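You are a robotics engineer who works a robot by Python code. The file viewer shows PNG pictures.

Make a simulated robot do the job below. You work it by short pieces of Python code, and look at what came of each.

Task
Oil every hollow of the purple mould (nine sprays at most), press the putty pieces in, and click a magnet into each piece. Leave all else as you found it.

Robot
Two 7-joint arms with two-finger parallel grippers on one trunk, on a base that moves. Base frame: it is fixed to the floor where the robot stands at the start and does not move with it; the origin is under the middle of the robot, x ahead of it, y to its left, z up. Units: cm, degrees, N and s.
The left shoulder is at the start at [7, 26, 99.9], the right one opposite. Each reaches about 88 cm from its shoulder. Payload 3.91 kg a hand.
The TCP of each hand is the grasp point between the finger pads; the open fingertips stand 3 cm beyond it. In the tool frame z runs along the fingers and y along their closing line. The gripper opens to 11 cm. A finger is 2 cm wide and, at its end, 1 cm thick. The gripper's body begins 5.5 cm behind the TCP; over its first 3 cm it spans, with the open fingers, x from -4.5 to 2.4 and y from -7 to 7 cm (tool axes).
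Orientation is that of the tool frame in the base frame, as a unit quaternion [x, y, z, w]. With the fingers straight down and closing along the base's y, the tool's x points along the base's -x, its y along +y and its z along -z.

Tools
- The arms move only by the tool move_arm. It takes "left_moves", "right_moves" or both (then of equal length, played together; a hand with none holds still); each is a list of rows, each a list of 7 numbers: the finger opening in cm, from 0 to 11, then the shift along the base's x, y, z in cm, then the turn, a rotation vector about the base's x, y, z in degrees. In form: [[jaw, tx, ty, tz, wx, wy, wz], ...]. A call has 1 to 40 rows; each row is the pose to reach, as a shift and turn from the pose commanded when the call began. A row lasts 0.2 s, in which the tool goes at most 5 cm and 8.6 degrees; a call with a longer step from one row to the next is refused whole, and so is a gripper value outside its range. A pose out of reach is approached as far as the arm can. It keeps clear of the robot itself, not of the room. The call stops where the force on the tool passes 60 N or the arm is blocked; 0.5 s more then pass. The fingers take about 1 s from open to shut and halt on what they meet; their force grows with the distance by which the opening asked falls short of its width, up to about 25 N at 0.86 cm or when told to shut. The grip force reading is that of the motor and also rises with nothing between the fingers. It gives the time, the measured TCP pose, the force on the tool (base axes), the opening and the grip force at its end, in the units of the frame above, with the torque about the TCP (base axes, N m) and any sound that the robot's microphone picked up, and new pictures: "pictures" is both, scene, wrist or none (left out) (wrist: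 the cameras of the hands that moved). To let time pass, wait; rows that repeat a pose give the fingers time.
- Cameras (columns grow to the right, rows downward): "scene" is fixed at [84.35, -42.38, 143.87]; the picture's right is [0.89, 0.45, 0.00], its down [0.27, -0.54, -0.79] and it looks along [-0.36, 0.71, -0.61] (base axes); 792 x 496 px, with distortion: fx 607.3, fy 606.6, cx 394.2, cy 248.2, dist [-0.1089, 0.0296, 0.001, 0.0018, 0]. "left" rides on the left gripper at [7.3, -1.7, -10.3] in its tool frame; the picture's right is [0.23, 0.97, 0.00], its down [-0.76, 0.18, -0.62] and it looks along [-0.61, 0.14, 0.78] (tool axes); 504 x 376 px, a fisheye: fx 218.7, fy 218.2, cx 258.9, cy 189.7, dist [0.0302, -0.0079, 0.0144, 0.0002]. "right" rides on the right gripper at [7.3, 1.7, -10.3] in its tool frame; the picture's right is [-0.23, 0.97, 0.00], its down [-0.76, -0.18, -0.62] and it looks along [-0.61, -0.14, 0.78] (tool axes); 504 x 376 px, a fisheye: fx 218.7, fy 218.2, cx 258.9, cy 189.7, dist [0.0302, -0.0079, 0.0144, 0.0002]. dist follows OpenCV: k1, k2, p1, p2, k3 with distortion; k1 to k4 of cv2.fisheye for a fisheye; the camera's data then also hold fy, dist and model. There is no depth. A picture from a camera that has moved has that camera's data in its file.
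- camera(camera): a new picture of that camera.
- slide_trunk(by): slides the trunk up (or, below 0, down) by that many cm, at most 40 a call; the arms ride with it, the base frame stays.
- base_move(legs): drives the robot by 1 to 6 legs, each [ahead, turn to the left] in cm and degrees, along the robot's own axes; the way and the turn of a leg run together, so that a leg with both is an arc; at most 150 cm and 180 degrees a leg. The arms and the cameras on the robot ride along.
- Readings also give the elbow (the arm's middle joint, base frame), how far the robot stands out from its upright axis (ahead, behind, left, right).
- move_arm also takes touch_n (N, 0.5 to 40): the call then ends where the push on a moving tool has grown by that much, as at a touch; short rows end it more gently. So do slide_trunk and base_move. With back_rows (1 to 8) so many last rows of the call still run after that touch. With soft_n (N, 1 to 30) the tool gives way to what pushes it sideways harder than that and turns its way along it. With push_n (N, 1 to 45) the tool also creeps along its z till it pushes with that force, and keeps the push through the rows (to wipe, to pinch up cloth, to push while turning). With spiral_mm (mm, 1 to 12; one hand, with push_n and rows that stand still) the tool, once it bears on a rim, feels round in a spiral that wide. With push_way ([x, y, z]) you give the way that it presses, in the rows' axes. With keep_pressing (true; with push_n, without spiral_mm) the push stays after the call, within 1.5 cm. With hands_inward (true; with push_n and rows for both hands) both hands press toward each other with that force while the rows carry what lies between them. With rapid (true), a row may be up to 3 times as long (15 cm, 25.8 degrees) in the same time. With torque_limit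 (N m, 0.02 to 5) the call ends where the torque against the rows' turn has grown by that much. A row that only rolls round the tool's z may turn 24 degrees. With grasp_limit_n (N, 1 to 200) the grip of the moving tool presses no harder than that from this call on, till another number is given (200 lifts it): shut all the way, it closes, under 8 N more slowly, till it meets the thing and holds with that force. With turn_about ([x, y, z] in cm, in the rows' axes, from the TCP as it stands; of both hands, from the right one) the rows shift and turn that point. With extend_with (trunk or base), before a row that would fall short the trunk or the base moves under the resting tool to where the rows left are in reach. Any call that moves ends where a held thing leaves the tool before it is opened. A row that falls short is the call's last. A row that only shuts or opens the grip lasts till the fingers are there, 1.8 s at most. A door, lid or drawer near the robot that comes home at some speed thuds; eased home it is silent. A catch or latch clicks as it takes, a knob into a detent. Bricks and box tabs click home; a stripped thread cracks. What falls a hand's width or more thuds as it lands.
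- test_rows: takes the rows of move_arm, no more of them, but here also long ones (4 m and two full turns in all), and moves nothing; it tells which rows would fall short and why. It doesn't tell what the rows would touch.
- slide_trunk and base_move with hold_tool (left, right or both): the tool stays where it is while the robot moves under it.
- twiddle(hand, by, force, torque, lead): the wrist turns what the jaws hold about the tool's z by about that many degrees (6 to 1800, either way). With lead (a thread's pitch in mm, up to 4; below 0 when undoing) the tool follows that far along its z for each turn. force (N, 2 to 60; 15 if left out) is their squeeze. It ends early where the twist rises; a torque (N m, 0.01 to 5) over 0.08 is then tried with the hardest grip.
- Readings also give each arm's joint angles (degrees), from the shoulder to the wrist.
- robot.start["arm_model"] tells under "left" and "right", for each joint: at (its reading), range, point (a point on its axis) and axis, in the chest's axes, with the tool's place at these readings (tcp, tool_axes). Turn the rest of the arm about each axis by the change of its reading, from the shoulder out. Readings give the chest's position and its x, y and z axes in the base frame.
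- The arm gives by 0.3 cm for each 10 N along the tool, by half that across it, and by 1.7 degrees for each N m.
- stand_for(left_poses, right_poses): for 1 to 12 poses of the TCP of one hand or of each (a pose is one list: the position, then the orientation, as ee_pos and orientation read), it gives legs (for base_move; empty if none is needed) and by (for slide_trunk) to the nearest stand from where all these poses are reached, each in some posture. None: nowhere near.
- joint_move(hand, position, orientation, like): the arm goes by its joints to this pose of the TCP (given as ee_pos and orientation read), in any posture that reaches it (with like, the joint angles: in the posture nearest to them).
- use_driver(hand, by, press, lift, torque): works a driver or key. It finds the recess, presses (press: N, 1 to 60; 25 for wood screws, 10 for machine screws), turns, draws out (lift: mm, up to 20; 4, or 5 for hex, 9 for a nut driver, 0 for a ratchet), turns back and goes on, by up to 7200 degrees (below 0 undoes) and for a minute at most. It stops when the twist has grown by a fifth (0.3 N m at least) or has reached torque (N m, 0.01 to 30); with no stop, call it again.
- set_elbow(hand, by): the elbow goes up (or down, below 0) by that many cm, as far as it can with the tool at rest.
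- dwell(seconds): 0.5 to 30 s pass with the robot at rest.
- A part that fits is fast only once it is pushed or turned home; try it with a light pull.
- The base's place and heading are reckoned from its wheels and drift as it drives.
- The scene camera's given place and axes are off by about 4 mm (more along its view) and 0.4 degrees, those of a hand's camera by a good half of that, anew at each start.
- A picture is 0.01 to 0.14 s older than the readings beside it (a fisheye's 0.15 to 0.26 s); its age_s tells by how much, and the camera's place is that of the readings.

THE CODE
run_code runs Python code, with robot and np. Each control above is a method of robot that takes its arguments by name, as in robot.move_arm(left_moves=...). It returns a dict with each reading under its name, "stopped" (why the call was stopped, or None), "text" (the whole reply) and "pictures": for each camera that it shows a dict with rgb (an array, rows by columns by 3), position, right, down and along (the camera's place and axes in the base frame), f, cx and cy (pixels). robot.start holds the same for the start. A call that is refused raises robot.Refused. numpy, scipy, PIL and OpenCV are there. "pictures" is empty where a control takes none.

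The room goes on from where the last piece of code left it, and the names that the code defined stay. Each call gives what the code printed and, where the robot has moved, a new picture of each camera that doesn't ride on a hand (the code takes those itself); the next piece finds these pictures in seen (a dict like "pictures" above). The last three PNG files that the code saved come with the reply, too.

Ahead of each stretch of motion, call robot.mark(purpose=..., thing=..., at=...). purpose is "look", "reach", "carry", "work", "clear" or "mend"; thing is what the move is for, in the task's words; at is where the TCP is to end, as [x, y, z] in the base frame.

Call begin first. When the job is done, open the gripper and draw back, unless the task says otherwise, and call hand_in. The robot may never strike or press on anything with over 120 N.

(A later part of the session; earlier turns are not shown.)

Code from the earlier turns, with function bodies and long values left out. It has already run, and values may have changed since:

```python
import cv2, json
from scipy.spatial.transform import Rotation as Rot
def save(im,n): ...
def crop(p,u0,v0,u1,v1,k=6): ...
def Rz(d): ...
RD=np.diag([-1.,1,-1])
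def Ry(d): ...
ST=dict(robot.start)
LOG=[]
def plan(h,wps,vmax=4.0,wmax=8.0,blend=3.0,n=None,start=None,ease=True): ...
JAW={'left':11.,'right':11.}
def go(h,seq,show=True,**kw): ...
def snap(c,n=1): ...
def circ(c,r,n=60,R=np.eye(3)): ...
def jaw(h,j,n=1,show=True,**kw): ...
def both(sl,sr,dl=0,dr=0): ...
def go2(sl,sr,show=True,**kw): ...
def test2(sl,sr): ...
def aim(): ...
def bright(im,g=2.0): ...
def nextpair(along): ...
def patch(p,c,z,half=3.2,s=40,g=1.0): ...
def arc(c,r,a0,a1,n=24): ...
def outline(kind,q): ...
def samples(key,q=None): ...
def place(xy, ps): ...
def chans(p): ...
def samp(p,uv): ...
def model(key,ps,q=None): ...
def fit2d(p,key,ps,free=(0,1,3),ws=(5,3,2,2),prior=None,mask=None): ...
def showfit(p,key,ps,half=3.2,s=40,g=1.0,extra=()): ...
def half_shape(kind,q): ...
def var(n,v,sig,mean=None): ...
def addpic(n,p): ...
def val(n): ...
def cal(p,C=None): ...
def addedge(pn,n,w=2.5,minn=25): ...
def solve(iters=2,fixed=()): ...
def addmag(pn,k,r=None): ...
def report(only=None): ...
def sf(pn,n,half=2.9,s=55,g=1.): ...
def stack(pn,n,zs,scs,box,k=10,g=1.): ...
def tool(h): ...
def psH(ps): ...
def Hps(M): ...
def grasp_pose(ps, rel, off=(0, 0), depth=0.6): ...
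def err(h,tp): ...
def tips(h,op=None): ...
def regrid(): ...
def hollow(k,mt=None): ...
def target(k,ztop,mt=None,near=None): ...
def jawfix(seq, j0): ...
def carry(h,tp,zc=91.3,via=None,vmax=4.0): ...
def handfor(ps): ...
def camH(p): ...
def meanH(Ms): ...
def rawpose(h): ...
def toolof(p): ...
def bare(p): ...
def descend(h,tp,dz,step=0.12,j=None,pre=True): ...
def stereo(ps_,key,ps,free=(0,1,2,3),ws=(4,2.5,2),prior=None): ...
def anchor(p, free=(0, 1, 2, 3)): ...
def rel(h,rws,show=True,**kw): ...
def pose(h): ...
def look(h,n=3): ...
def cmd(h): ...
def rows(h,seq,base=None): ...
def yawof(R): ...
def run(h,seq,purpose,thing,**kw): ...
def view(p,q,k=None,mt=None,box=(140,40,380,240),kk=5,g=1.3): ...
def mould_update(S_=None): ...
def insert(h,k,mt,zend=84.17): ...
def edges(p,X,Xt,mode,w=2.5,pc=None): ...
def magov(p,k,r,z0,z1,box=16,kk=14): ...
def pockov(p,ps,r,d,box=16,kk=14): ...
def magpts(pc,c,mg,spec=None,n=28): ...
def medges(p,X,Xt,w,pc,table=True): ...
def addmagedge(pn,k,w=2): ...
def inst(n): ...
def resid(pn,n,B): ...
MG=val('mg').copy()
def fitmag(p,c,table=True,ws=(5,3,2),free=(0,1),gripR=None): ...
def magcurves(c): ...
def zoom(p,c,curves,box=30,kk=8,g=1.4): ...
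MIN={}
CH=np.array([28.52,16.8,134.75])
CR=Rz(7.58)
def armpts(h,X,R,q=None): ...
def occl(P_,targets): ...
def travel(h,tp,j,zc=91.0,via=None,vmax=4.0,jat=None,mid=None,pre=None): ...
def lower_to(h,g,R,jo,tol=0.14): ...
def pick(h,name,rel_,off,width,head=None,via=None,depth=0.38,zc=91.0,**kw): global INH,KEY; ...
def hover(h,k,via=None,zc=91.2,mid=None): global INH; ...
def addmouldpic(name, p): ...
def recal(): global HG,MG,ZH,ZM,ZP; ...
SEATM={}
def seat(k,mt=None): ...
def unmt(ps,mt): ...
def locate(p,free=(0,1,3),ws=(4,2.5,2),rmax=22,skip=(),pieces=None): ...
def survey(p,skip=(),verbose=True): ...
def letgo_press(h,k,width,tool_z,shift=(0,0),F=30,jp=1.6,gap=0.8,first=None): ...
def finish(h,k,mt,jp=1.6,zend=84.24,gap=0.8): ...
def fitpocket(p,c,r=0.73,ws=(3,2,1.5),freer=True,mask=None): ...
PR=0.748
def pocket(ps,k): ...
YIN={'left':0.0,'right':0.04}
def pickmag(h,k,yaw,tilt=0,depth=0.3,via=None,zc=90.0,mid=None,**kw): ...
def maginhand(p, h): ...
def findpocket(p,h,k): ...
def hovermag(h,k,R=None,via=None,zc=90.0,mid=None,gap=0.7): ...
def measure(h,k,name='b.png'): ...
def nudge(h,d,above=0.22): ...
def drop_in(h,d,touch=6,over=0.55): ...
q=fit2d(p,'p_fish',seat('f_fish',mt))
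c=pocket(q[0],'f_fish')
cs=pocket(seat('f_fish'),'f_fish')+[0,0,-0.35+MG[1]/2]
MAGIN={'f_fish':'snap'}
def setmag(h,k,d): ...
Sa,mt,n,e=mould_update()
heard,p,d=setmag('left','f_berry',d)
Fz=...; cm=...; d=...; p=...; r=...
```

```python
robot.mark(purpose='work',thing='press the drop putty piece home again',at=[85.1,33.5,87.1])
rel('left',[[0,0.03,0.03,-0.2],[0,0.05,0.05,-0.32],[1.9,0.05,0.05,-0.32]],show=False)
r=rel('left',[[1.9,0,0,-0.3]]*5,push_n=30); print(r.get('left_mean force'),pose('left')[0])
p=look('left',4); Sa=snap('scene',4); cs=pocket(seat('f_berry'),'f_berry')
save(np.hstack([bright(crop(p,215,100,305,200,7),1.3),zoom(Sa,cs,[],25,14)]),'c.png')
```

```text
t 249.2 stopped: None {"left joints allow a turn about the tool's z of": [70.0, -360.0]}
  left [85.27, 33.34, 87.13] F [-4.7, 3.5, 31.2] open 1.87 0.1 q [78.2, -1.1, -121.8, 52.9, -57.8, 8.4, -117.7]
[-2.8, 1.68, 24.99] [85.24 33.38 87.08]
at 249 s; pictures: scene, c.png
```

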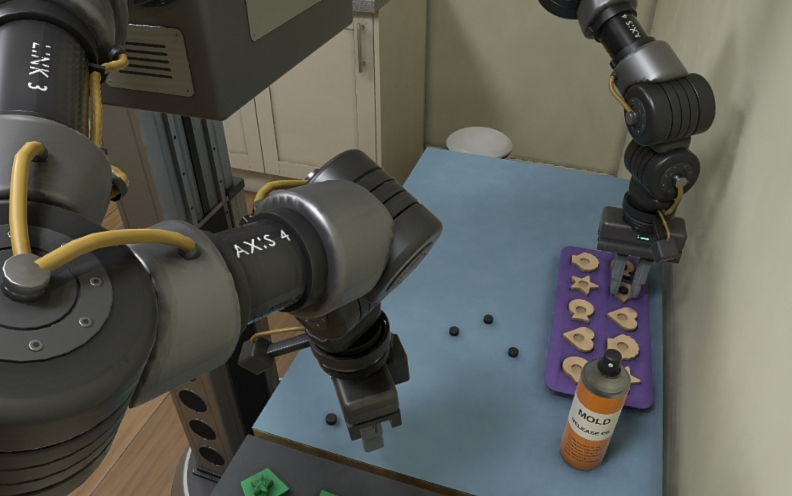

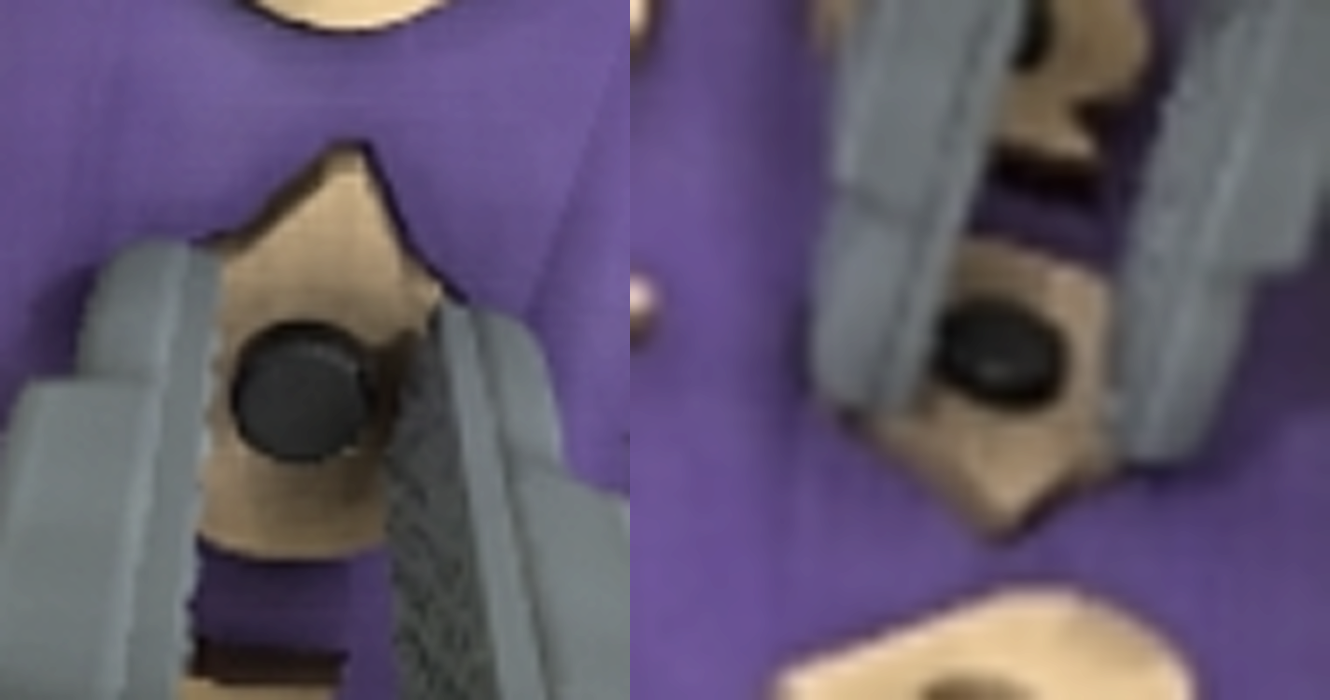

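```python
def lower_to(h,g,R,jo,tol=0.14):
    p0=pose(h)[0]
    go(h,[(g+[0,0,(p0[2]-g[2])*s],R,jo) for s in (0.45,0.1,0)],show=False); e=err(h,(g,R)); print('at grasp, err',e)
    if e[2]>0.14 or e[2]<-0.24: go(h,[(g,R,jo)],show=False); print('  trimmed',err(h,(g,R)))
def release(h,k):
    robot.mark(purpose='clear',thing='magnet in the '+k[2:].replace('berry','drop')+' putty piece',at=[float(round(x,1)) for x in pose(h)[0]])
    jaw(h,2.6,show=False); SEATM.pop(k,None)
    return zoom(look(h),pocket(seat(k),k),[],30,6,1.3)
IMS=[]
def domag(h,m,k,yaw,via=None,**kw):
    pickmag(h,m,yaw,via=via,**kw)
    Sa,mt,n,e=mould_update(); survey(Sa,verbose=False)
    p,d=hovermag(h,k,gap=0.65)
    heard,p,d=setmag(h,k,d); print('=====',k,heard)
    if heard=='snap': IMS.append(release(h,k)); save(np.hstack(IMS[-4:]),'c.png')
    return heard=='snap'
SEATM.pop('f_berry',None)
ok=domag('left','m1','n_shell',100.4) and domag('left','m8','n_star',100.4)
print(ok,MAGIN)
```

```text
t 252.2 stopped: None {"left joints allow a turn about the tool's z of": [120.0, -220.0]}
  left [51.88, 21.89, 86.51] F [-0.4, -0.1, 0.4] open 2.58 0.0 q [69.8, -10.7, -124.4, 114.7, -70.4, -30.4, -51.2]
seen (array([52.03, 21.89, 82.51]), 36, 0.22) d [-0.07 -0.09  0.  ]
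at grasp, err [ 0.05  0.09 -0.2  -0.16 -0.15  0.31]
t 253.9 stopped: None {"left joints allow a turn about the tool's z of": [120.0, -230.0]}
  left [52.12, 21.98, 85.32] F [-1.0, 0.3, 2.2] open 1.26 25.2 q [68.7, -9.8, -125.1, 113.0, -69.0, -31.6, -53.4]
gripped (array([52.19, 21.94, 82.51]), 22, 0.18) in hand [ 0.06 -0.05  2.83] grip depth 0.49
t 256.9 stopped: None {"left joints allow a turn about the tool's z of": [70.0, -290.0]}
  left [78.35, 38.62, 88.1] F [0.6, -0.1, 0.2] open 1.26 25.1 q [81.8, 13.9, -120.9, 82.2, -56.2, -3.7, -107.5]
magnet in hand [0.06 0.   2.83] 20 0.24
mould [-0.02  0.02 -0.08 -0.02] 209 0.21 | own outline [ 0.02 -0.  ] (35, 0.5858960785399367) | rim [-0.01 -0.02] 14 0.04
rim less magnet bottom [-0.17 -0.12 -0.85]
magnet in hand [0.06 0.   2.83] 16 0.21
mould [-0.1  -0.08 -0.15 -0.03] 209 0.26 | own outline [ 0.02 -0.05] (35, 0.502007904178595) | rim [ 0.19 -0.02] 8 0.12
rim less magnet bottom [ 0.08 -0.01 -0.3 ]
t 259.3 stopped: stopped in row 6 (left hand): the force on the tool changed by as much as was asked; the commanded pose now lies on the row's line, as far along as the tool got {"left joints allow a turn about the tool's z of": [70.0, -290.0], 'heard': 'snap'}
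  left [78.12, 38.26, 87.15] F [-0.3, 0.9, -0.1] open 1.26 25.3 q [80.6, 13.3, -121.2, 81.0, -55.6, -4.0, -107.9]
magnet in hand [0.03 0.   2.83] 20 0.37
mould [-0.02 -0.12  0.02  0.05] 207 0.25 | own outline [ 0.01 -0.07] (36, 0.5914778366893783) | rim [ 0.   -0.03] 0 9
rim less magnet bottom [ 0.03 -0.03  0.17]
===== n_shell snap
t 262.4 stopped: None {"left joints allow a turn about the tool's z of": [100.0, -260.0]}
  left [68.42, 20.43, 86.35] F [-0.4, -0.2, -0.5] open 2.54 0.1 q [74.9, -6.7, -117.5, 86.6, -63.8, -13.4, -83.6]
seen (array([68.46, 20.66, 82.51]), 36, 0.23) d [-0.08  0.03  0.  ]
at grasp, err [ 0.02 -0.06 -0.02 -0.23 -0.01 -0.2 ]
t 264.0 stopped: None {"left joints allow a turn about the tool's z of": [100.0, -260.0]}
  left [68.47, 20.52, 85.4] F [0.4, -0.5, 0.3] open 1.27 25.2 q [73.9, -6.4, -118.0, 85.6, -62.6, -14.0, -84.3]
gripped (array([68.53, 20.61, 82.51]), 22, 0.24) in hand [-0.03 -0.03  2.93] grip depth 0.39
t 266.0 stopped: None {"left joints allow a turn about the tool's z of": [80.0, -290.0]}
  left [79.36, 32.76, 87.94] F [0.6, 0.0, -0.1] open 1.27 24.8 q [80.1, 6.0, -118.7, 75.7, -58.7, -2.6, -105.5]
magnet in hand [-0.02  0.    2.93] 20 0.24
mould [-0.   -0.04 -0.15 -0.02] 244 0.17 | own outline [ 0.02 -0.03] (25, 0.33451824869046554) | rim [ 0.01 -0.02] 14 0.26
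rim less magnet bottom [-0.09 -0.09 -0.63]
magnet in hand [-0.02  0.    2.93] 17 0.21
mould [-0.1  -0.   -0.17 -0.11] 286 0.21 | own outline [-0.   -0.03] (26, 0.30802820921485663) | rim [ 0.09 -0.06] 12 0.2
rim less magnet bottom [ 0.   -0.03 -0.33]
t 268.7 stopped: stopped in row 7 (left hand): the force on the tool changed by as much as was asked; the commanded pose now lies on the row's line, as far along as the tool got {"left joints allow a turn about the tool's z of": [80.0, -290.0], 'heard': 'snap'}
  left [79.32, 32.7, 87.16] F [-2.6, -0.5, 0.3] open 1.27 24.8 q [79.2, 5.6, -119.0, 74.4, -58.2, -2.5, -106.0]
magnet in hand [-0.07  0.    2.93] 21 0.36
mould [-0.01 -0.07 -0.02  0.03] 250 0.2 | own outline [ 0.01 -0.03] (25, 0.2420412166040509) | rim [ 0.01 -0.02] 0 9
rim less magnet bottom [-0.   -0.01  0.19]
===== n_star snap
True {'f_fish': 'snap', 'f_berry': 'snap', 'n_shell': 'snap', 'n_star': 'snap'}
at 270 s; pictures: scene, a.png, b.png, c.png
```

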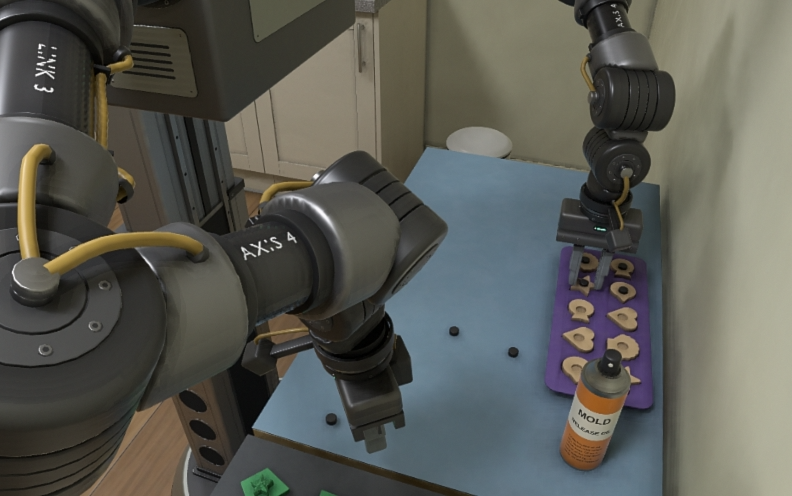

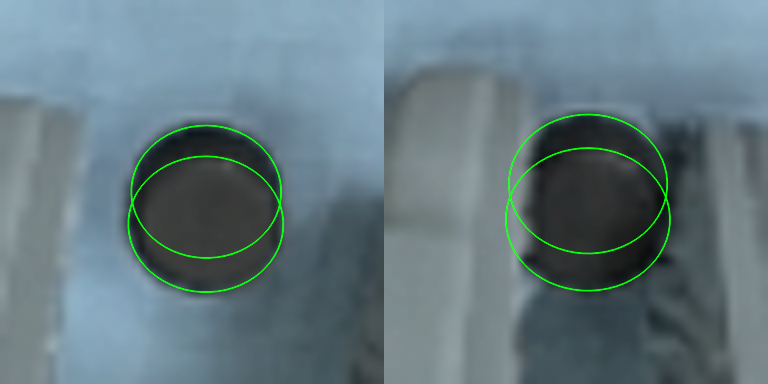

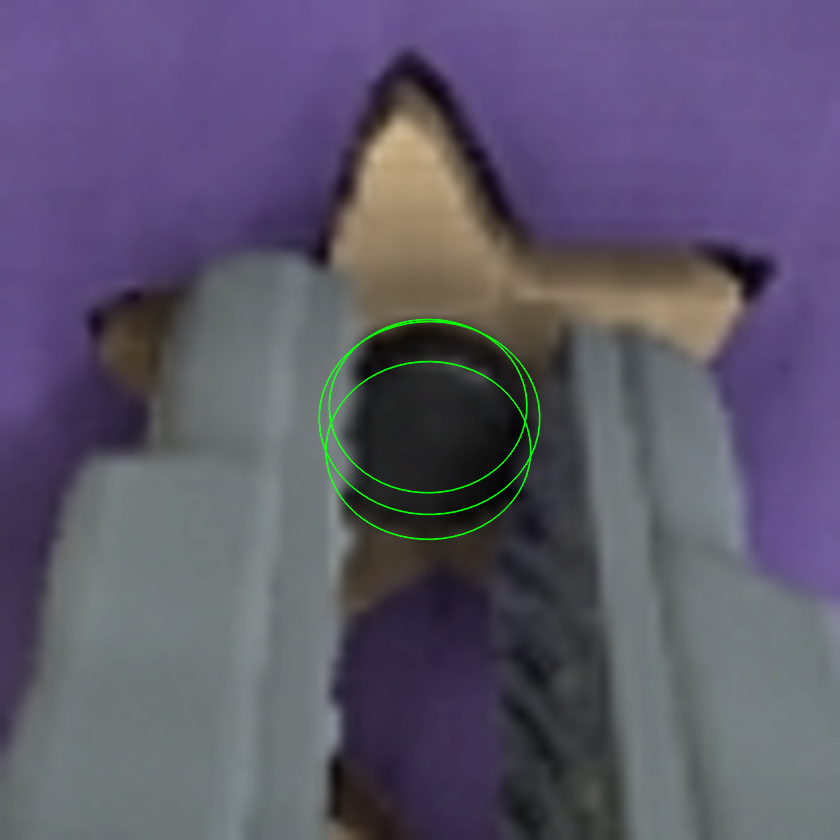

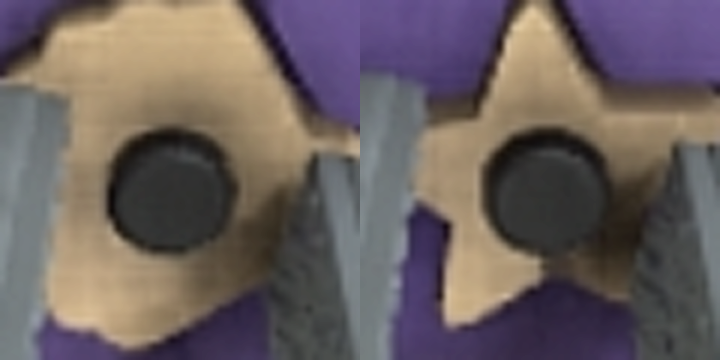

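```python
ok=domag('left','m9','f_heart',100.4) and domag('left','m4','n_fish',100.4)
print(ok,MAGIN)
```

```text
t 271.6 stopped: None {"left joints allow a turn about the tool's z of": [90.0, -280.0]}
  left [73.73, 15.88, 86.26] F [-0.2, -0.5, -0.3] open 2.63 0.0 q [74.3, -14.7, -117.1, 67.2, -62.9, -5.5, -93.3]
seen (array([73.77, 16.03, 82.51]), 36, 0.28) d [-0.04 -0.03  0.  ]
at grasp, err [ 0.15  0.17  0.02  0.23  0.22 -0.24]
t 273.2 stopped: None {"left joints allow a turn about the tool's z of": [90.0, -280.0]}
  left [73.92, 16.23, 85.46] F [0.0, 0.1, 1.0] open 1.25 25.4 q [73.5, -15.2, -118.0, 65.1, -62.6, -4.9, -94.3]
gripped (array([73.97, 16.17, 82.51]), 22, 0.14) in hand [ 0.11 -0.03  3.02] grip depth 0.3
t 275.2 stopped: None {"left joints allow a turn about the tool's z of": [70.0, -360.0]}
  left [85.91, 27.97, 88.24] F [-0.1, 0.3, -0.8] open 1.25 25.3 q [78.8, -7.7, -121.7, 49.0, -59.3, 9.9, -114.7]
magnet in hand [0.11 0.   3.02] 21 0.29
mould [ 0.06 -0.01 -0.13 -0.01] 263 0.24 | own outline [-0.   -0.04] (40, 0.3092146733869083) | rim [-0.01 -0.01] 17 0.24
rim less magnet bottom [ 0.21  0.02 -0.99]
magnet in hand [0.13 0.   3.02] 22 0.61
mould [-0.04 -0.07 -0.1   0.07] 282 0.27 | own outline [-0.01 -0.06] (33, 0.3237342862920333) | rim [-0.   -0.03] 0 9
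rim less magnet bottom [-0.06  0.08 -0.19]
t 277.5 stopped: stopped in row 6 (left hand): the force on the tool changed by as much as was asked; the commanded pose now lies on the row's line, as far along as the tool got {"left joints allow a turn about the tool's z of": [70.0, -360.0], 'heard': 'snap'}
  left [86.03, 28.2, 87.29] F [0.7, 1.2, 0.5] open 1.25 25.4 q [77.3, -8.8, -123.0, 45.6, -58.3, 11.1, -116.0]
magnet in hand [0.08 0.   3.02] 22 0.18
mould [-0.08  0.02  0.05  0.07] 253 0.28 | own outline [ 0.02 -0.01] (30, 0.26422911622523476) | rim [ 0.01 -0.01] 0 9
rim less magnet bottom [ 0.   -0.13  0.31]
===== f_heart snap
t 280.6 stopped: None {"left joints allow a turn about the tool's z of": [110.0, -250.0]}
  left [65.01, 15.9, 86.53] F [-0.3, -0.2, -0.2] open 2.53 0.0 q [72.3, -12.3, -115.6, 86.6, -67.2, -16.1, -77.8]
seen (array([65.01, 16.06, 82.51]), 36, 0.17) d [-0.01 -0.14  0.  ]
at grasp, err [-0.18  0.15 -0.04  0.13  0.15  0.07]
t 282.0 stopped: None {"left joints allow a turn about the tool's z of": [100.0, -260.0]}
  left [64.89, 16.2, 85.47] F [-0.6, 0.0, 0.9] open 1.26 25.1 q [71.1, -12.2, -116.5, 85.6, -66.5, -16.6, -78.4]
gripped (array([64.9 , 16.15, 82.51]), 22, 0.15) in hand [ 0.1  -0.03  2.95] grip depth 0.36
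t 284.1 stopped: None {"left joints allow a turn about the tool's z of": [80.0, -290.0]}
  left [80.29, 27.18, 88.06] F [0.7, -0.5, 0.2] open 1.26 24.8 q [78.7, -1.7, -116.6, 68.1, -61.4, -1.4, -104.8]
magnet in hand [0.11 0.   2.95] 22 0.25
mould [-0.01 -0.04 -0.26 -0.  ] 273 0.24 | own outline [-0.   -0.03] (35, 0.3503344115344802) | rim [-0.01 -0.01] 20 0.15
rim less magnet bottom [ 0.03 -0.28 -0.94]
magnet in hand [0.13 0.   2.95] 19 0.33
mould [ 0.06 -0.08 -0.14 -0.09] 235 0.23 | own outline [-0.03 -0.02] (25, 0.3684670047654725) | rim [-0.01 -0.01] 0 9
rim less magnet bottom [-0.06  0.07 -0.27]
t 286.3 stopped: stopped in row 5 (left hand): the force on the tool changed by as much as was asked; the commanded pose now lies on the row's line, as far along as the tool got {"left joints allow a turn about the tool's z of": [80.0, -300.0], 'heard': 'snap'}
  left [80.44, 26.82, 87.22] F [1.2, 2.8, 0.2] open 1.26 24.9 q [77.6, -3.0, -117.3, 65.8, -61.0, -1.3, -105.3]
magnet in hand [0.07 0.   2.95] 21 0.49
mould [ 0.1  -0.1   0.07 -0.12] 225 0.23 | own outline [-0.01 -0.05] (22, 0.2364974019697983) | rim [-0.01 -0.03] 0 9
rim less magnet bottom [ 0.01 -0.02  0.23]
===== n_fish snap
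True {'f_fish': 'snap', 'f_berry': 'snap', 'n_shell': 'snap', 'n_star': 'snap', 'f_heart': 'snap', 'n_fish': 'snap'}
at 287 s; pictures: scene, a.png, b.png, c.png
```

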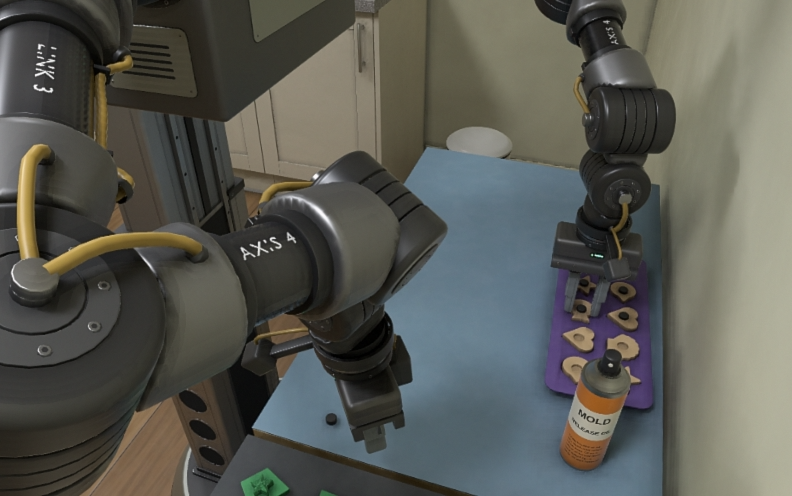

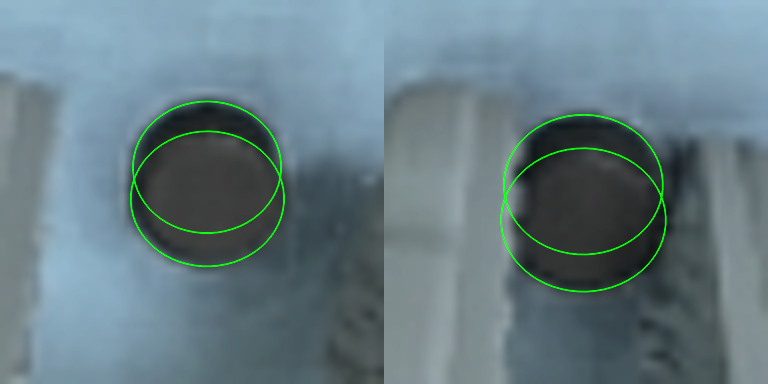

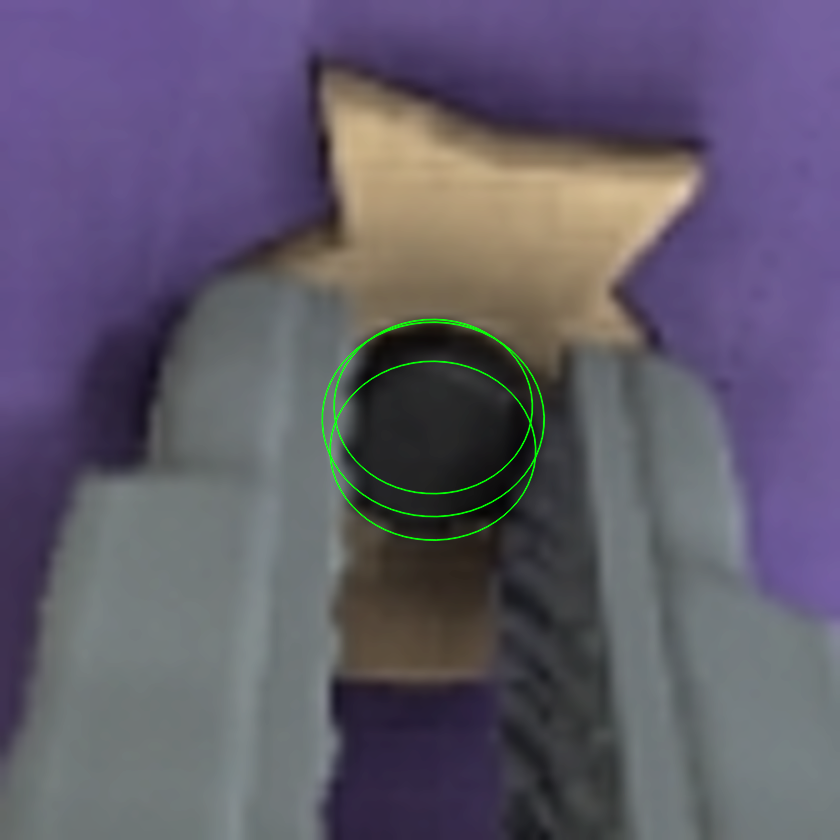

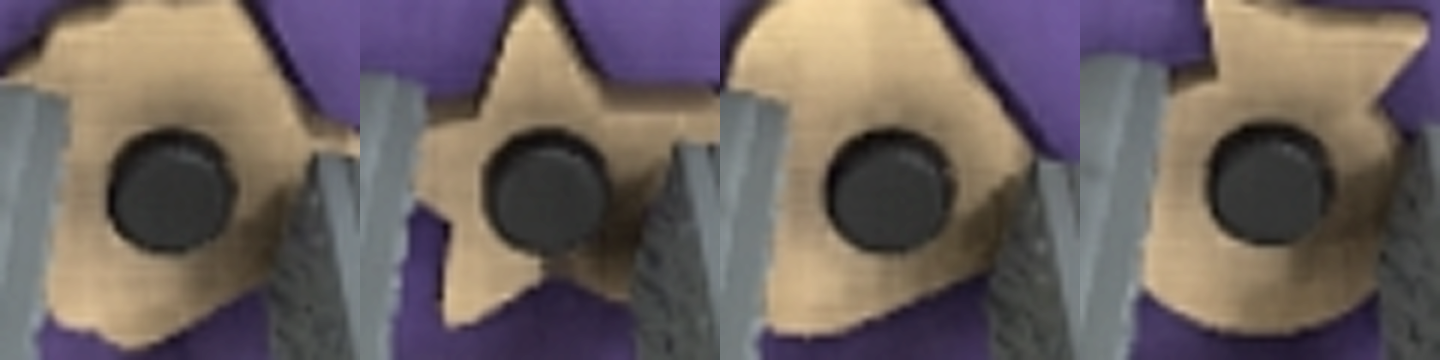

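```python
p0,R0=cmd('left')
sl=plan('left',[(p0+[0,0,4.5],R0,2.6),([68,48,100],R0,2.6)],blend=3); sl=[(a,b,2.6 if i<3 else 8.) for i,(a,b,c) in enumerate(sl)]
Rt=Rz(12)@Ry(-5)@RD; m=MIN['right'].copy(); m[1]=YIN['right']
c=pocket(seat('f_star'),'f_star')+[0,0,0.7+MG[1]/2]; tp=(c-Rt@m,Rt)
pr,Rr_=cmd('right')
sr=plan('right',[([70,15,93],Rz(25)@Ry(-5)@RD,0),(np.r_[tp[0][:2],91],Rt,0),(tp[0],Rt,0)],blend=5)
sr=sr[:-1]+[(tp[0]+(sr[-2][0]-tp[0])*.2,Rt,0),(tp[0],Rt,0),(tp[0],Rt,0)]
sl,sr=both(sl,sr,0,1)
CANXY=np.array([86.05,4.42])
def canclear(seq):
    out=[]
    for p_,R_,j in seq:
        pts=np.array([[x,y,z] for x in(-2.4,0,2.4) for y in(-6,-3,0,3,6) for z in(-5.5,-10)]+[[-4.5,y,-8] for y in(-2,2)]+[[7.3+a,1.7+b,-10.3] for a in(-1.8,1.8) for b in(-1.8,1.8)]+[[0,0,3]])@R_.T+p_
        out.append(np.linalg.norm(pts[:,:2]-CANXY,axis=1).min()-2.55)
    return round(min(out),1)
print('can clearance',canclear(sr),'hands apart',min(np.linalg.norm((a[0]-b[0])[:2]) for a,b in zip(sl,sr)))
tt=test2(sl,sr); print(tt)
if 'every row is' in tt and canclear(sr)>2.5:
    robot.mark(purpose='carry',thing='magnet to the star putty piece',at=[float(round(x,1)) for x in tp[0]])
    go2(sl,sr)
    p,d=measure('right','f_star')
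```

```text
can clearance 3.0 hands apart 33.26380077789577
every row is in reach
t 290.4 stopped: None {"left joints allow a turn about the tool's z of": [70.0, -270.0], "right joints allow a turn about the tool's z of": [210.0, -340.0]}
  left [67.77, 48.09, 99.87] F [0.5, -1.4, -1.1] open 8.04 0.0 q [92.8, 38.0, -114.0, 120.0, -69.3, -8.9, -97.0]
  right [87.88, 16.45, 88.08] F [-0.7, -0.1, -0.4] open 1.27 25.3 q [76.0, 3.0, -109.9, 59.0, -62.3, -6.0, 143.5]
magnet in hand [0.06 0.04 2.88] 21 0.32
mould [-0.19 -0.11 -0.15  0.22] 307 0.17 | own outline [-0.02 -0.05] (23, 0.21095190977048472) | rim [-0.05 -0.05] 17 0.16
rim less magnet bottom [-0.03 -0.11 -0.88]
at 290 s; pictures: scene, b.png
```

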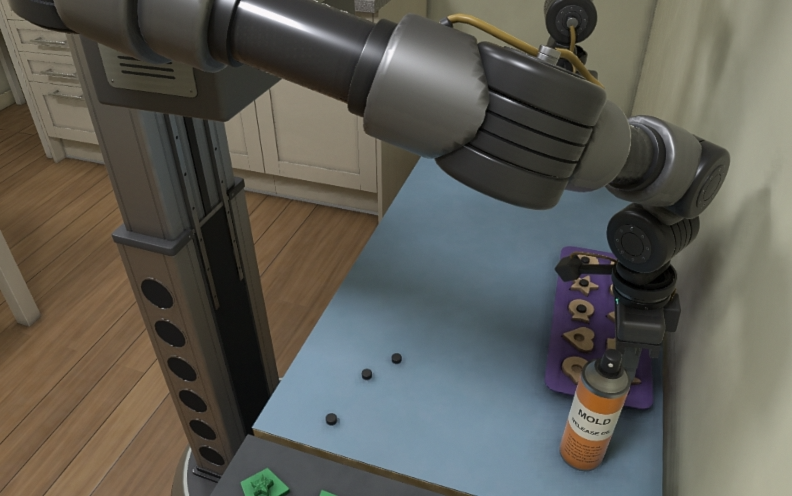

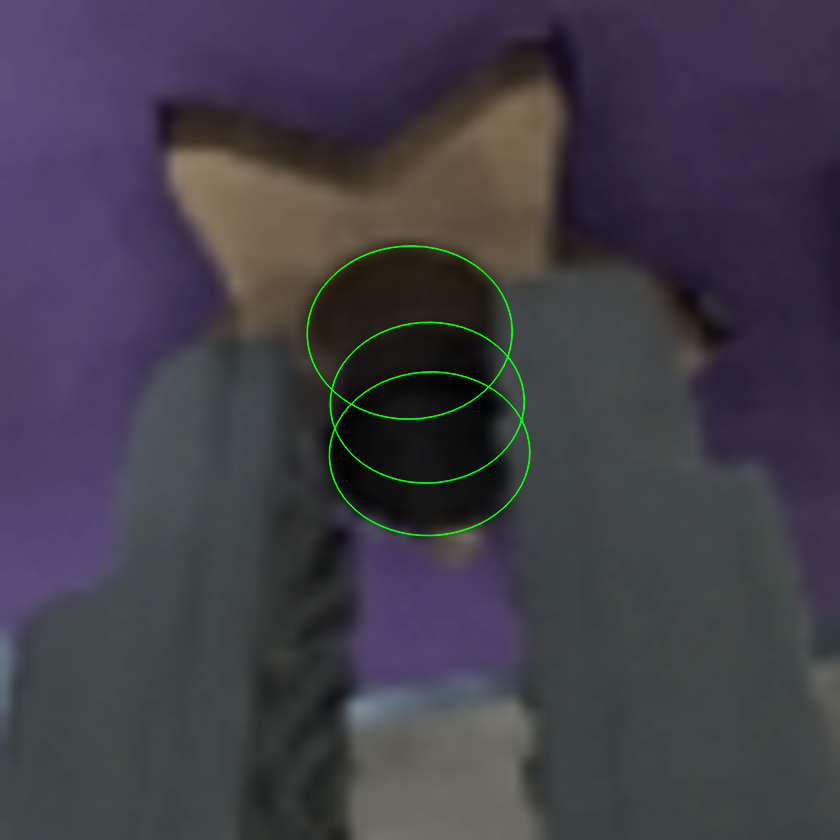

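```python
heard,p,d=setmag('right','f_star',d); print(heard)
if heard=='snap': IMS.append(release('right','f_star')); save(np.hstack(IMS[-4:]),'c.png')
```

```text
magnet in hand [0.08 0.04 2.88] 11 0.32
mould [-0.2  -0.09 -0.16  0.08] 333 0.19 | own outline [-0.02 -0.03] (28, 0.3135699625080554) | rim [-0.01 -0.02] 0 9
rim less magnet bottom [ 0.08  0.04 -0.22]
t 292.8 stopped: stopped in row 6 (right hand): the force on the tool changed by as much as was asked; the commanded pose now lies on the row's line, as far along as the tool got {"right joints allow a turn about the tool's z of": [200.0, -340.0]}
  right [88.06, 16.43, 87.17] F [0.0, 0.2, 1.7] open 1.27 24.3 q [75.0, 2.6, -110.2, 57.1, -61.5, -5.9, 142.3]
magnet in hand [0.07 0.04 2.88] 22 0.33
mould [-0.08 -0.05  0.    0.16] 334 0.18 | own outline [ 0.02 -0.03] (27, 0.2041839506361676) | rim [ 0.01 -0.01] 0 9
rim less magnet bottom [-0.02 -0.    0.18]
None
at 293 s; pictures: scene, b.png
```

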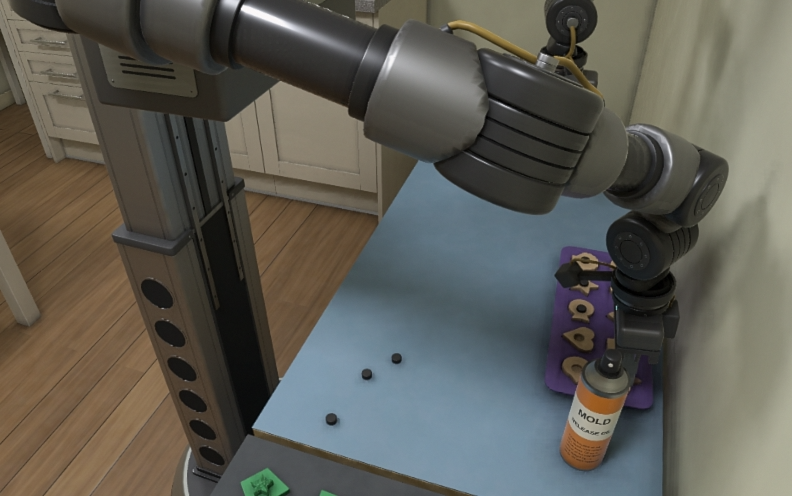

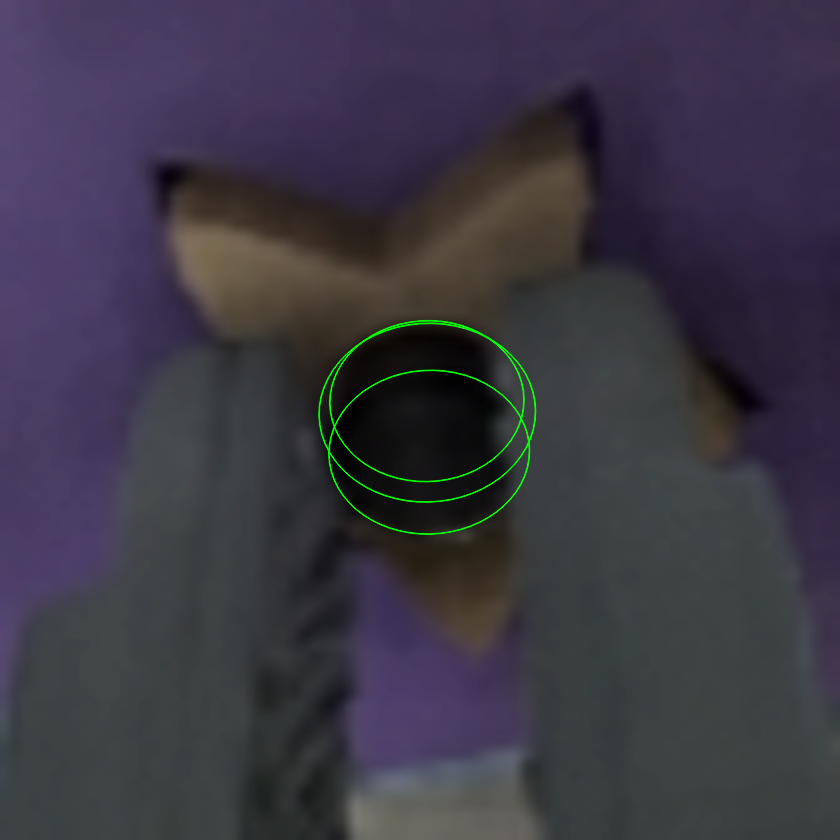

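```python
p=look('right')
print(pose('right'),cmd('right'),JAW)
print({k:v for k,v in ST.items() if k.startswith('right')})
save(bright(cv2.resize(p['rgb'],None,fx=2,fy=2,interpolation=cv2.INTER_CUBIC),1.3),'a.png')
save(zoom(p,pocket(seat('f_star'),'f_star'),[],42,10,1.3),'b.png')
```

```text
(array([88.07, 16.47, 87.16]), array([[-0.97, -0.21,  0.09],
       [-0.21,  0.98,  0.02],
       [-0.09, -0.  , -1.  ]])) (array([88.07, 16.47, 87.16]), array([[-0.97, -0.21,  0.09],
       [-0.21,  0.98,  0.02],
       [-0.09, -0.  , -1.  ]])) {'left': 8.0, 'right': 0.0}
{'right_ee_pos': [88.06, 16.43, 87.17], 'right_orientation': [-0.105, 0.993, 0.004, 0.045], 'right_wrist_force': [0.0, 0.2, 1.7], 'right_moment': [-0.01, 0.01, -0.02], 'right_opening': 1.27, 'right_gripper_force': 24.3, 'right_joint angles': [75.0, 2.6, -110.2, 57.1, -61.5, -5.9, 142.3], 'right_elbow': [74.67, -1.8, 123.73], "right joints allow a turn about the tool's z of": [200.0, -340.0], 'right_mean force': [-0.05, 0.34, -0.26]}
at 293 s; pictures: a.png, b.png
```

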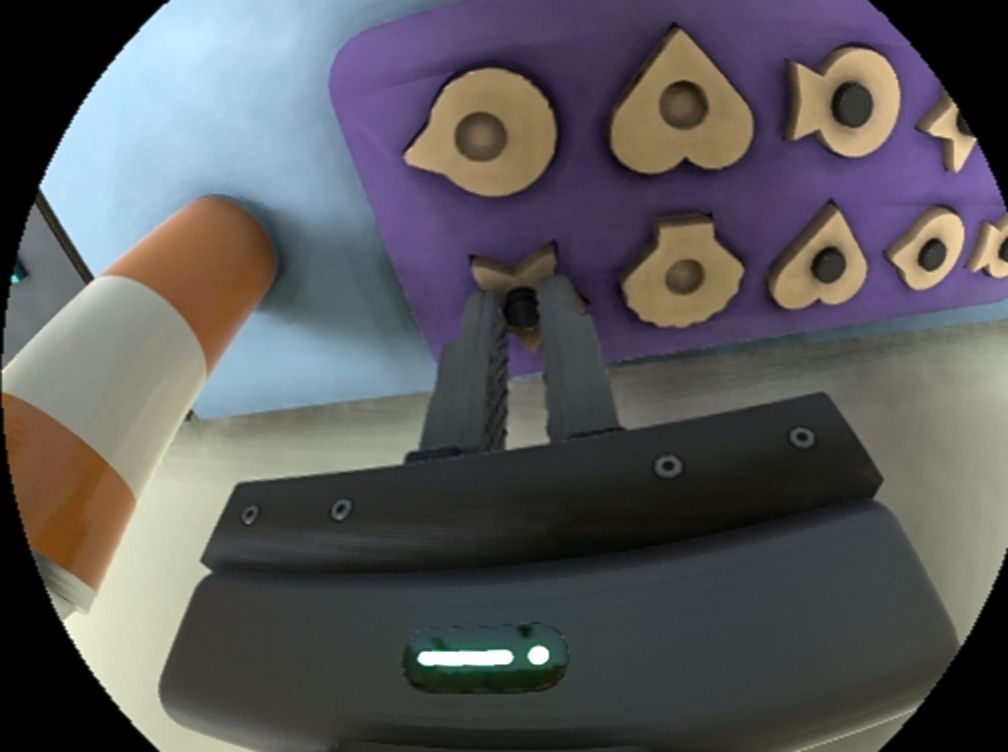

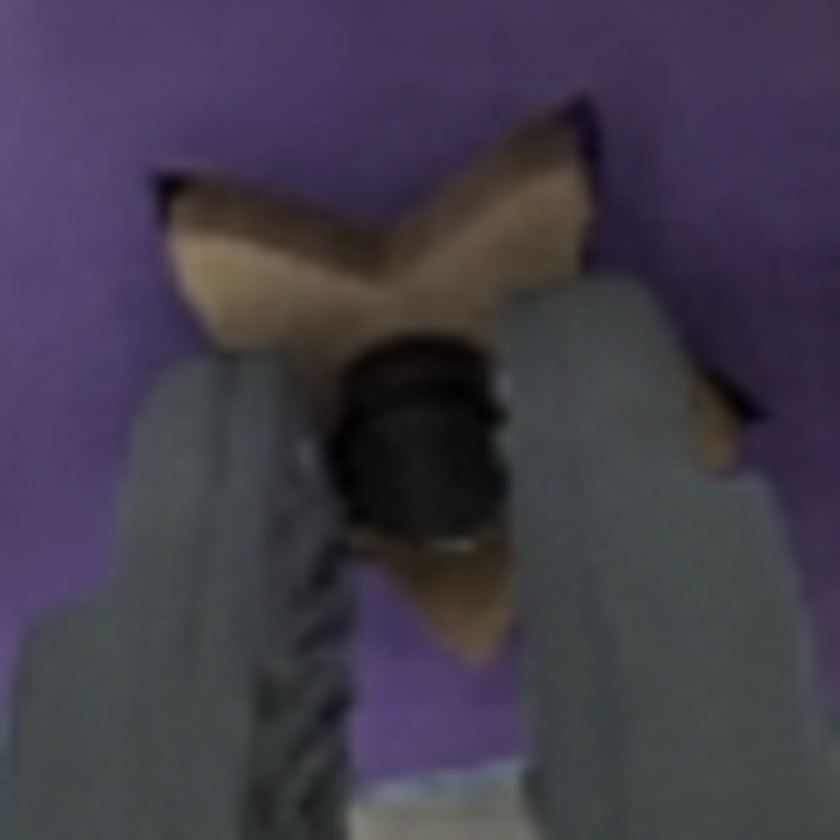

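```python
for l_ in LOG[-3:]:
    print(l_ if isinstance(l_,str) else str(l_.get('text',l_))[:700]); print('--')
print(MG, MIN, PR)
robot.mark(purpose='work',thing='click the magnet into the star putty piece',at=[88.1,16.4,87.2])
r=jaw('right',2.2)
print(r.get('heard'))
p=look('right',4)
c=pocket(seat('f_star'),'f_star')
save(np.hstack([zoom(p,c,[],36,10,1.5),zoom(p,c,magcurves(c+[0,0,0.32-MG[1]/2])+[circ(c,PR)],36,10,1.5)]),'b.png')
q=fitmag(p,c+[0,0,0.1]); print(c,q)
```

```text
time: 290.4
left_ee_pos: [67.77, 48.09, 99.87]
left_orientation: [0.769, -0.639, 0.0, 0.002]
left_wrist_force: [0.5, -1.4, -1.1]
left_moment: [-0.01, 0.01, 0.0]
left_opening: 8.04
left_gripper_force: 0.0
left_joint angles: [92.8, 38.0, -114.0, 120.0, -69.3, -8.9, -97.0]
left_elbow: [60.69, 68.53, 134.91]
right_ee_pos: [87.88, 16.45, 88.08]
right_orientation: [-0.105, 0.993, 0.004, 0.044]
right_wrist_force: [-0.7, -0.1, -0.4]
right_moment: [-0.02, -0.03, -0.02]
right_opening: 1.27
right_gripper_force: 25.3
right_joint angles: [76.0, 3.0, -109.9, 59.0, -62.3, -6.0, 143.5]
right_elbow: [75.17, -2.27, 124.77]
left joints allow a turn about the tool's z of: [70.0, -270.0]
right joints allow a tur
--
time: 291.1
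left_ee_pos: [67.78, 48.13, 99.84]
left_orientation: [0.769, -0.639, 0.0, 0.002]
left_wrist_force: [0.0, -0.7, -0.5]
left_moment: [-0.03, 0.02, 0.02]
left_opening: 8.04
left_gripper_force: 0.1
left_joint angles: [92.8, 38.0, -114.0, 120.0, -69.3, -8.9, -97.0]
left_elbow: [60.69, 68.53, 134.91]
right_ee_pos: [87.94, 16.48, 87.44]
right_orientation: [-0.104, 0.994, 0.004, 0.045]
right_wrist_force: [0.1, 0.7, -0.4]
right_moment: [-0.01, 0.03, -0.01]
right_opening: 1.27
right_gripper_force: 25.5
right_joint angles: [75.2, 2.8, -110.2, 57.9, -61.7, -6.0, 142.8]
right_elbow: [74.74, -2.06, 124.11]
right joints allow a turn about the tool's z of: [200.0, -340.0]
trunk travel left (down,
--
time: 292.8
left_ee_pos: [67.75, 48.12, 99.85]
left_orientation: [0.769, -0.639, 0.0, 0.002]
left_wrist_force: [0.4, -0.2, 0.0]
left_moment: [0.03, 0.0, 0.01]
left_opening: 8.04
left_gripper_force: 0.0
left_joint angles: [92.8, 38.0, -114.0, 120.0, -69.3, -8.9, -97.0]
left_elbow: [60.69, 68.53, 134.91]
right_ee_pos: [88.06, 16.43, 87.17]
right_orientation: [-0.105, 0.993, 0.004, 0.045]
right_wrist_force: [0.0, 0.2, 1.7]
right_moment: [-0.01, 0.01, -0.02]
right_opening: 1.27
right_gripper_force: 24.3
right_joint angles: [75.0, 2.6, -110.2, 57.1, -61.5, -5.9, 142.3]
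right_elbow: [74.67, -1.8, 123.73]
right joints allow a turn about the tool's z of: [200.0, -340.0]
trunk travel left (down, up):
--
[0.68 0.63] {'right': array([0.07, 0.04, 2.88]), 'left': array([0.07, 0.  , 2.95])} 0.748
t 293.3 stopped: None {"right joints allow a turn about the tool's z of": [200.0, -340.0]}
  right [88.06, 16.37, 87.22] F [-0.1, -0.3, 2.4] open 2.14 0.0 q [74.9, 2.6, -110.2, 57.0, -61.5, -5.8, 142.1]
None
[88.27 16.58 84.14] (array([88.27, 16.58, 84.24]), 0, 9)
at 293 s; pictures: scene, b.png
```

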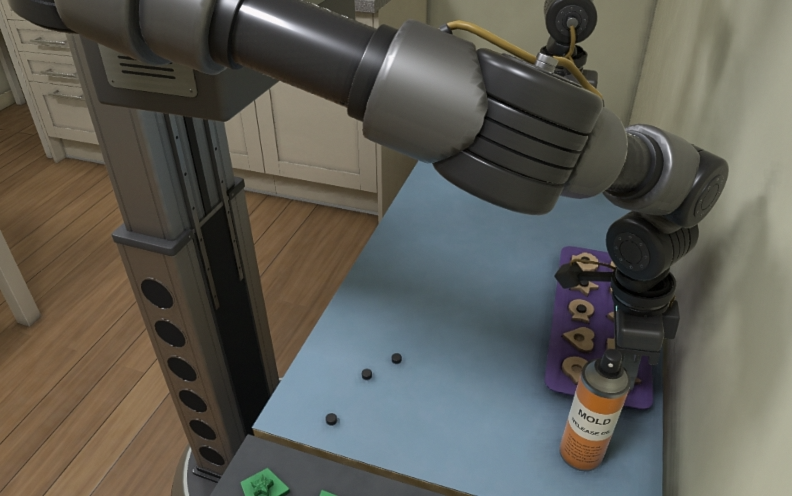

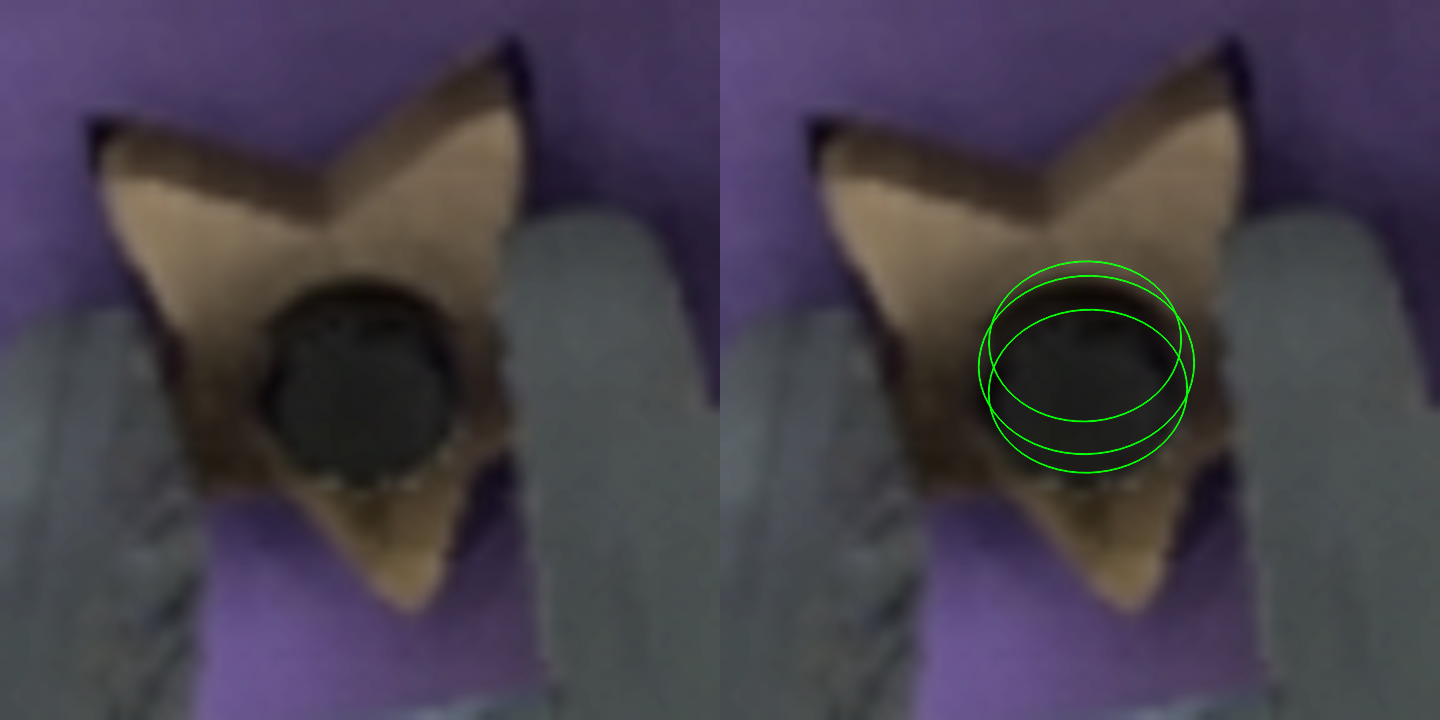

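```python
robot.mark(purpose='work',thing='click the magnet into the star putty piece',at=[88.1,16.4,87.4])
r=rel('right',[[2.2,0.05,0,0.6],[2.2,0.1,0.03,0.95],[0,0.1,0.03,0.95]])
print(r.get('heard'))
r=rel('right',[[0,0,0,z] for z in np.arange(-0.2,-1.3,-0.12)],touch_n=12)
print(r.get('heard'), r['text'][-600:])
```

```text
t 294.8 stopped: None {"right joints allow a turn about the tool's z of": [200.0, -340.0]}
  right [88.27, 16.48, 88.01] F [-0.6, 0.4, 0.0] open 0.0 19.5 q [75.7, 2.8, -109.6, 57.8, -62.4, -5.9, 142.6]
None
t 297.3 stopped: stopped in row 10 (right hand): the force on the tool changed by as much as was asked; the commanded pose now lies on the row's line, as far along as the tool got {"right joints allow a turn about the tool's z of": [200.0, -340.0], 'heard': 'snap'}
  right [88.28, 16.52, 87.58] F [-0.1, 0.2, 0.4] open 0.0 20.1 q [75.2, 2.5, -109.5, 57.1, -62.2, -6.1, 142.1]
snap e: 20.1
right_joint angles: [75.2, 2.5, -109.5, 57.1, -62.2, -6.1, 142.1]
right_elbow: [74.87, -1.81, 124.32]
right joints allow a turn about the tool's z of: [200.0, -340.0]
trunk travel left (down, up): [-85.8, 8.2]
robot x, y, heading: [28.47, 16.89, 7.5]
stands out: [63.2, 28.4, 54.7, 32.8]
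chest position: [28.58, 16.82, 134.79]
chest axes: [[0.9912, 0.1323, 0.0001], [-0.1323, 0.9912, -0.0001], [-0.0001, 0.0001, 1.0]]
heard: snap
stopped in row 10 (right hand): the force on the tool changed by as much as was asked; the commanded pose now lies on the row's line, as far along as the tool got
at 297 s; pictures: scene
```

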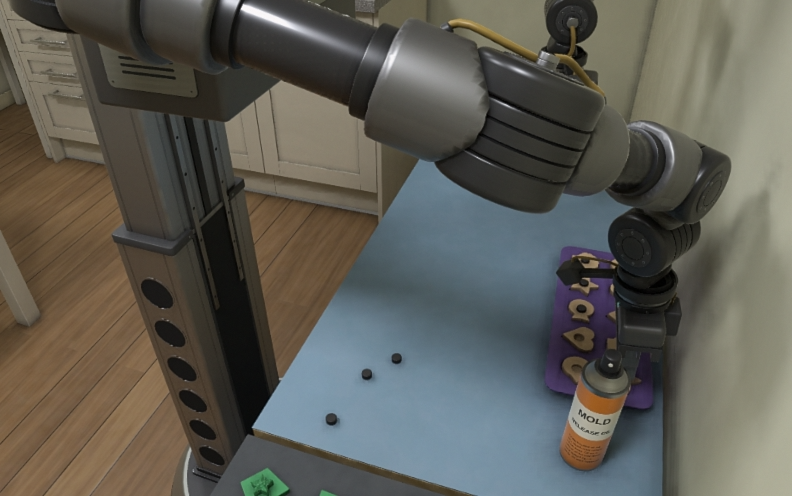

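```python
MAGIN['f_star']='snap'; SEATM.pop('f_star',None)
import re
def parse(t,k):
    m=re.search(re.escape(k)+r': (\[.*?\])',t); return json.loads(m.group(1)) if m else None
last=None
for l_ in LOG:
    t=l_ if isinstance(l_,str) else l_.get('text','')
    p_=parse(t,'right_ee_pos')
    if p_ and p_[0]>85 and p_[2]<88.5:
        R_=Rot.from_quat(parse(t,'right_orientation')).as_matrix()
        key=(round(p_[0]/2),round(p_[1]/2))
        if key!=last:
            print(re.search(r'time: ([\d.]+)',t).group(1),p_,'yaw',round(yawof(R_),1),'z',R_[:,2].round(3),parse(t,'right_joint angles'),parse(t,'stands out'),'u',round(0.99*p_[0]+0.139*p_[1],1))
        last=key
print(CH,CR)
for m in ['m5','m6','m7']: print(m,inst('M'+m)[1])
for k in ['f_shell','n_heart','n_berry']: print(k,pocket(seat(k),k))
```

```text
61.1 [87.28, 22.29, 86.59] yaw -80.3 z [ 0.   -0.01 -1.  ] [75.6, -13.7, -128.0, 36.8, -57.3, 16.9, -121.7] [64.6, 28.4, 62.4, 32.9] u 89.5
87.4 [88.43, 16.71, 86.92] yaw -79.4 z [ 0.   -0.01 -1.  ] [77.2, -3.4, -121.8, 47.9, -58.5, 9.6, -125.2] [65.0, 28.4, 62.4, 32.4] u 89.9
117.8 [91.41, 5.0, 86.74] yaw 7.8 z [ 0.09  0.01 -1.  ] [68.1, 17.0, -91.0, 56.6, -68.2, -16.4, 126.5] [65.5, 28.4, 62.5, 41.2] u 91.2
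119.5 [91.13, 5.19, 85.87] yaw 8.4 z [ 0.09  0.02 -1.  ] [67.2, 17.1, -91.1, 56.4, -66.6, -16.5, 125.4] [65.1, 28.4, 62.5, 41.2] u 90.9
290.4 [87.88, 16.45, 88.08] yaw 12.1 z [ 0.09  0.02 -1.  ] [76.0, 3.0, -109.9, 59.0, -62.3, -6.0, 143.5] [62.9, 28.4, 54.6, 33.2] u 89.3
[ 28.52  16.8  134.75] [[ 0.99 -0.13  0.  ]
 [ 0.13  0.99  0.  ]
 [ 0.    0.    1.  ]]
m5 [60.07  7.94 82.51]
m6 [57.81  3.72 82.51]
m7 [57.39 -4.55 82.51]
f_shell [87.18 22.2  84.14]
n_heart [81.38 21.18 84.14]
n_berry [82.46 15.53 84.14]
at 297 s; pictures: none, as the robot has not moved
```

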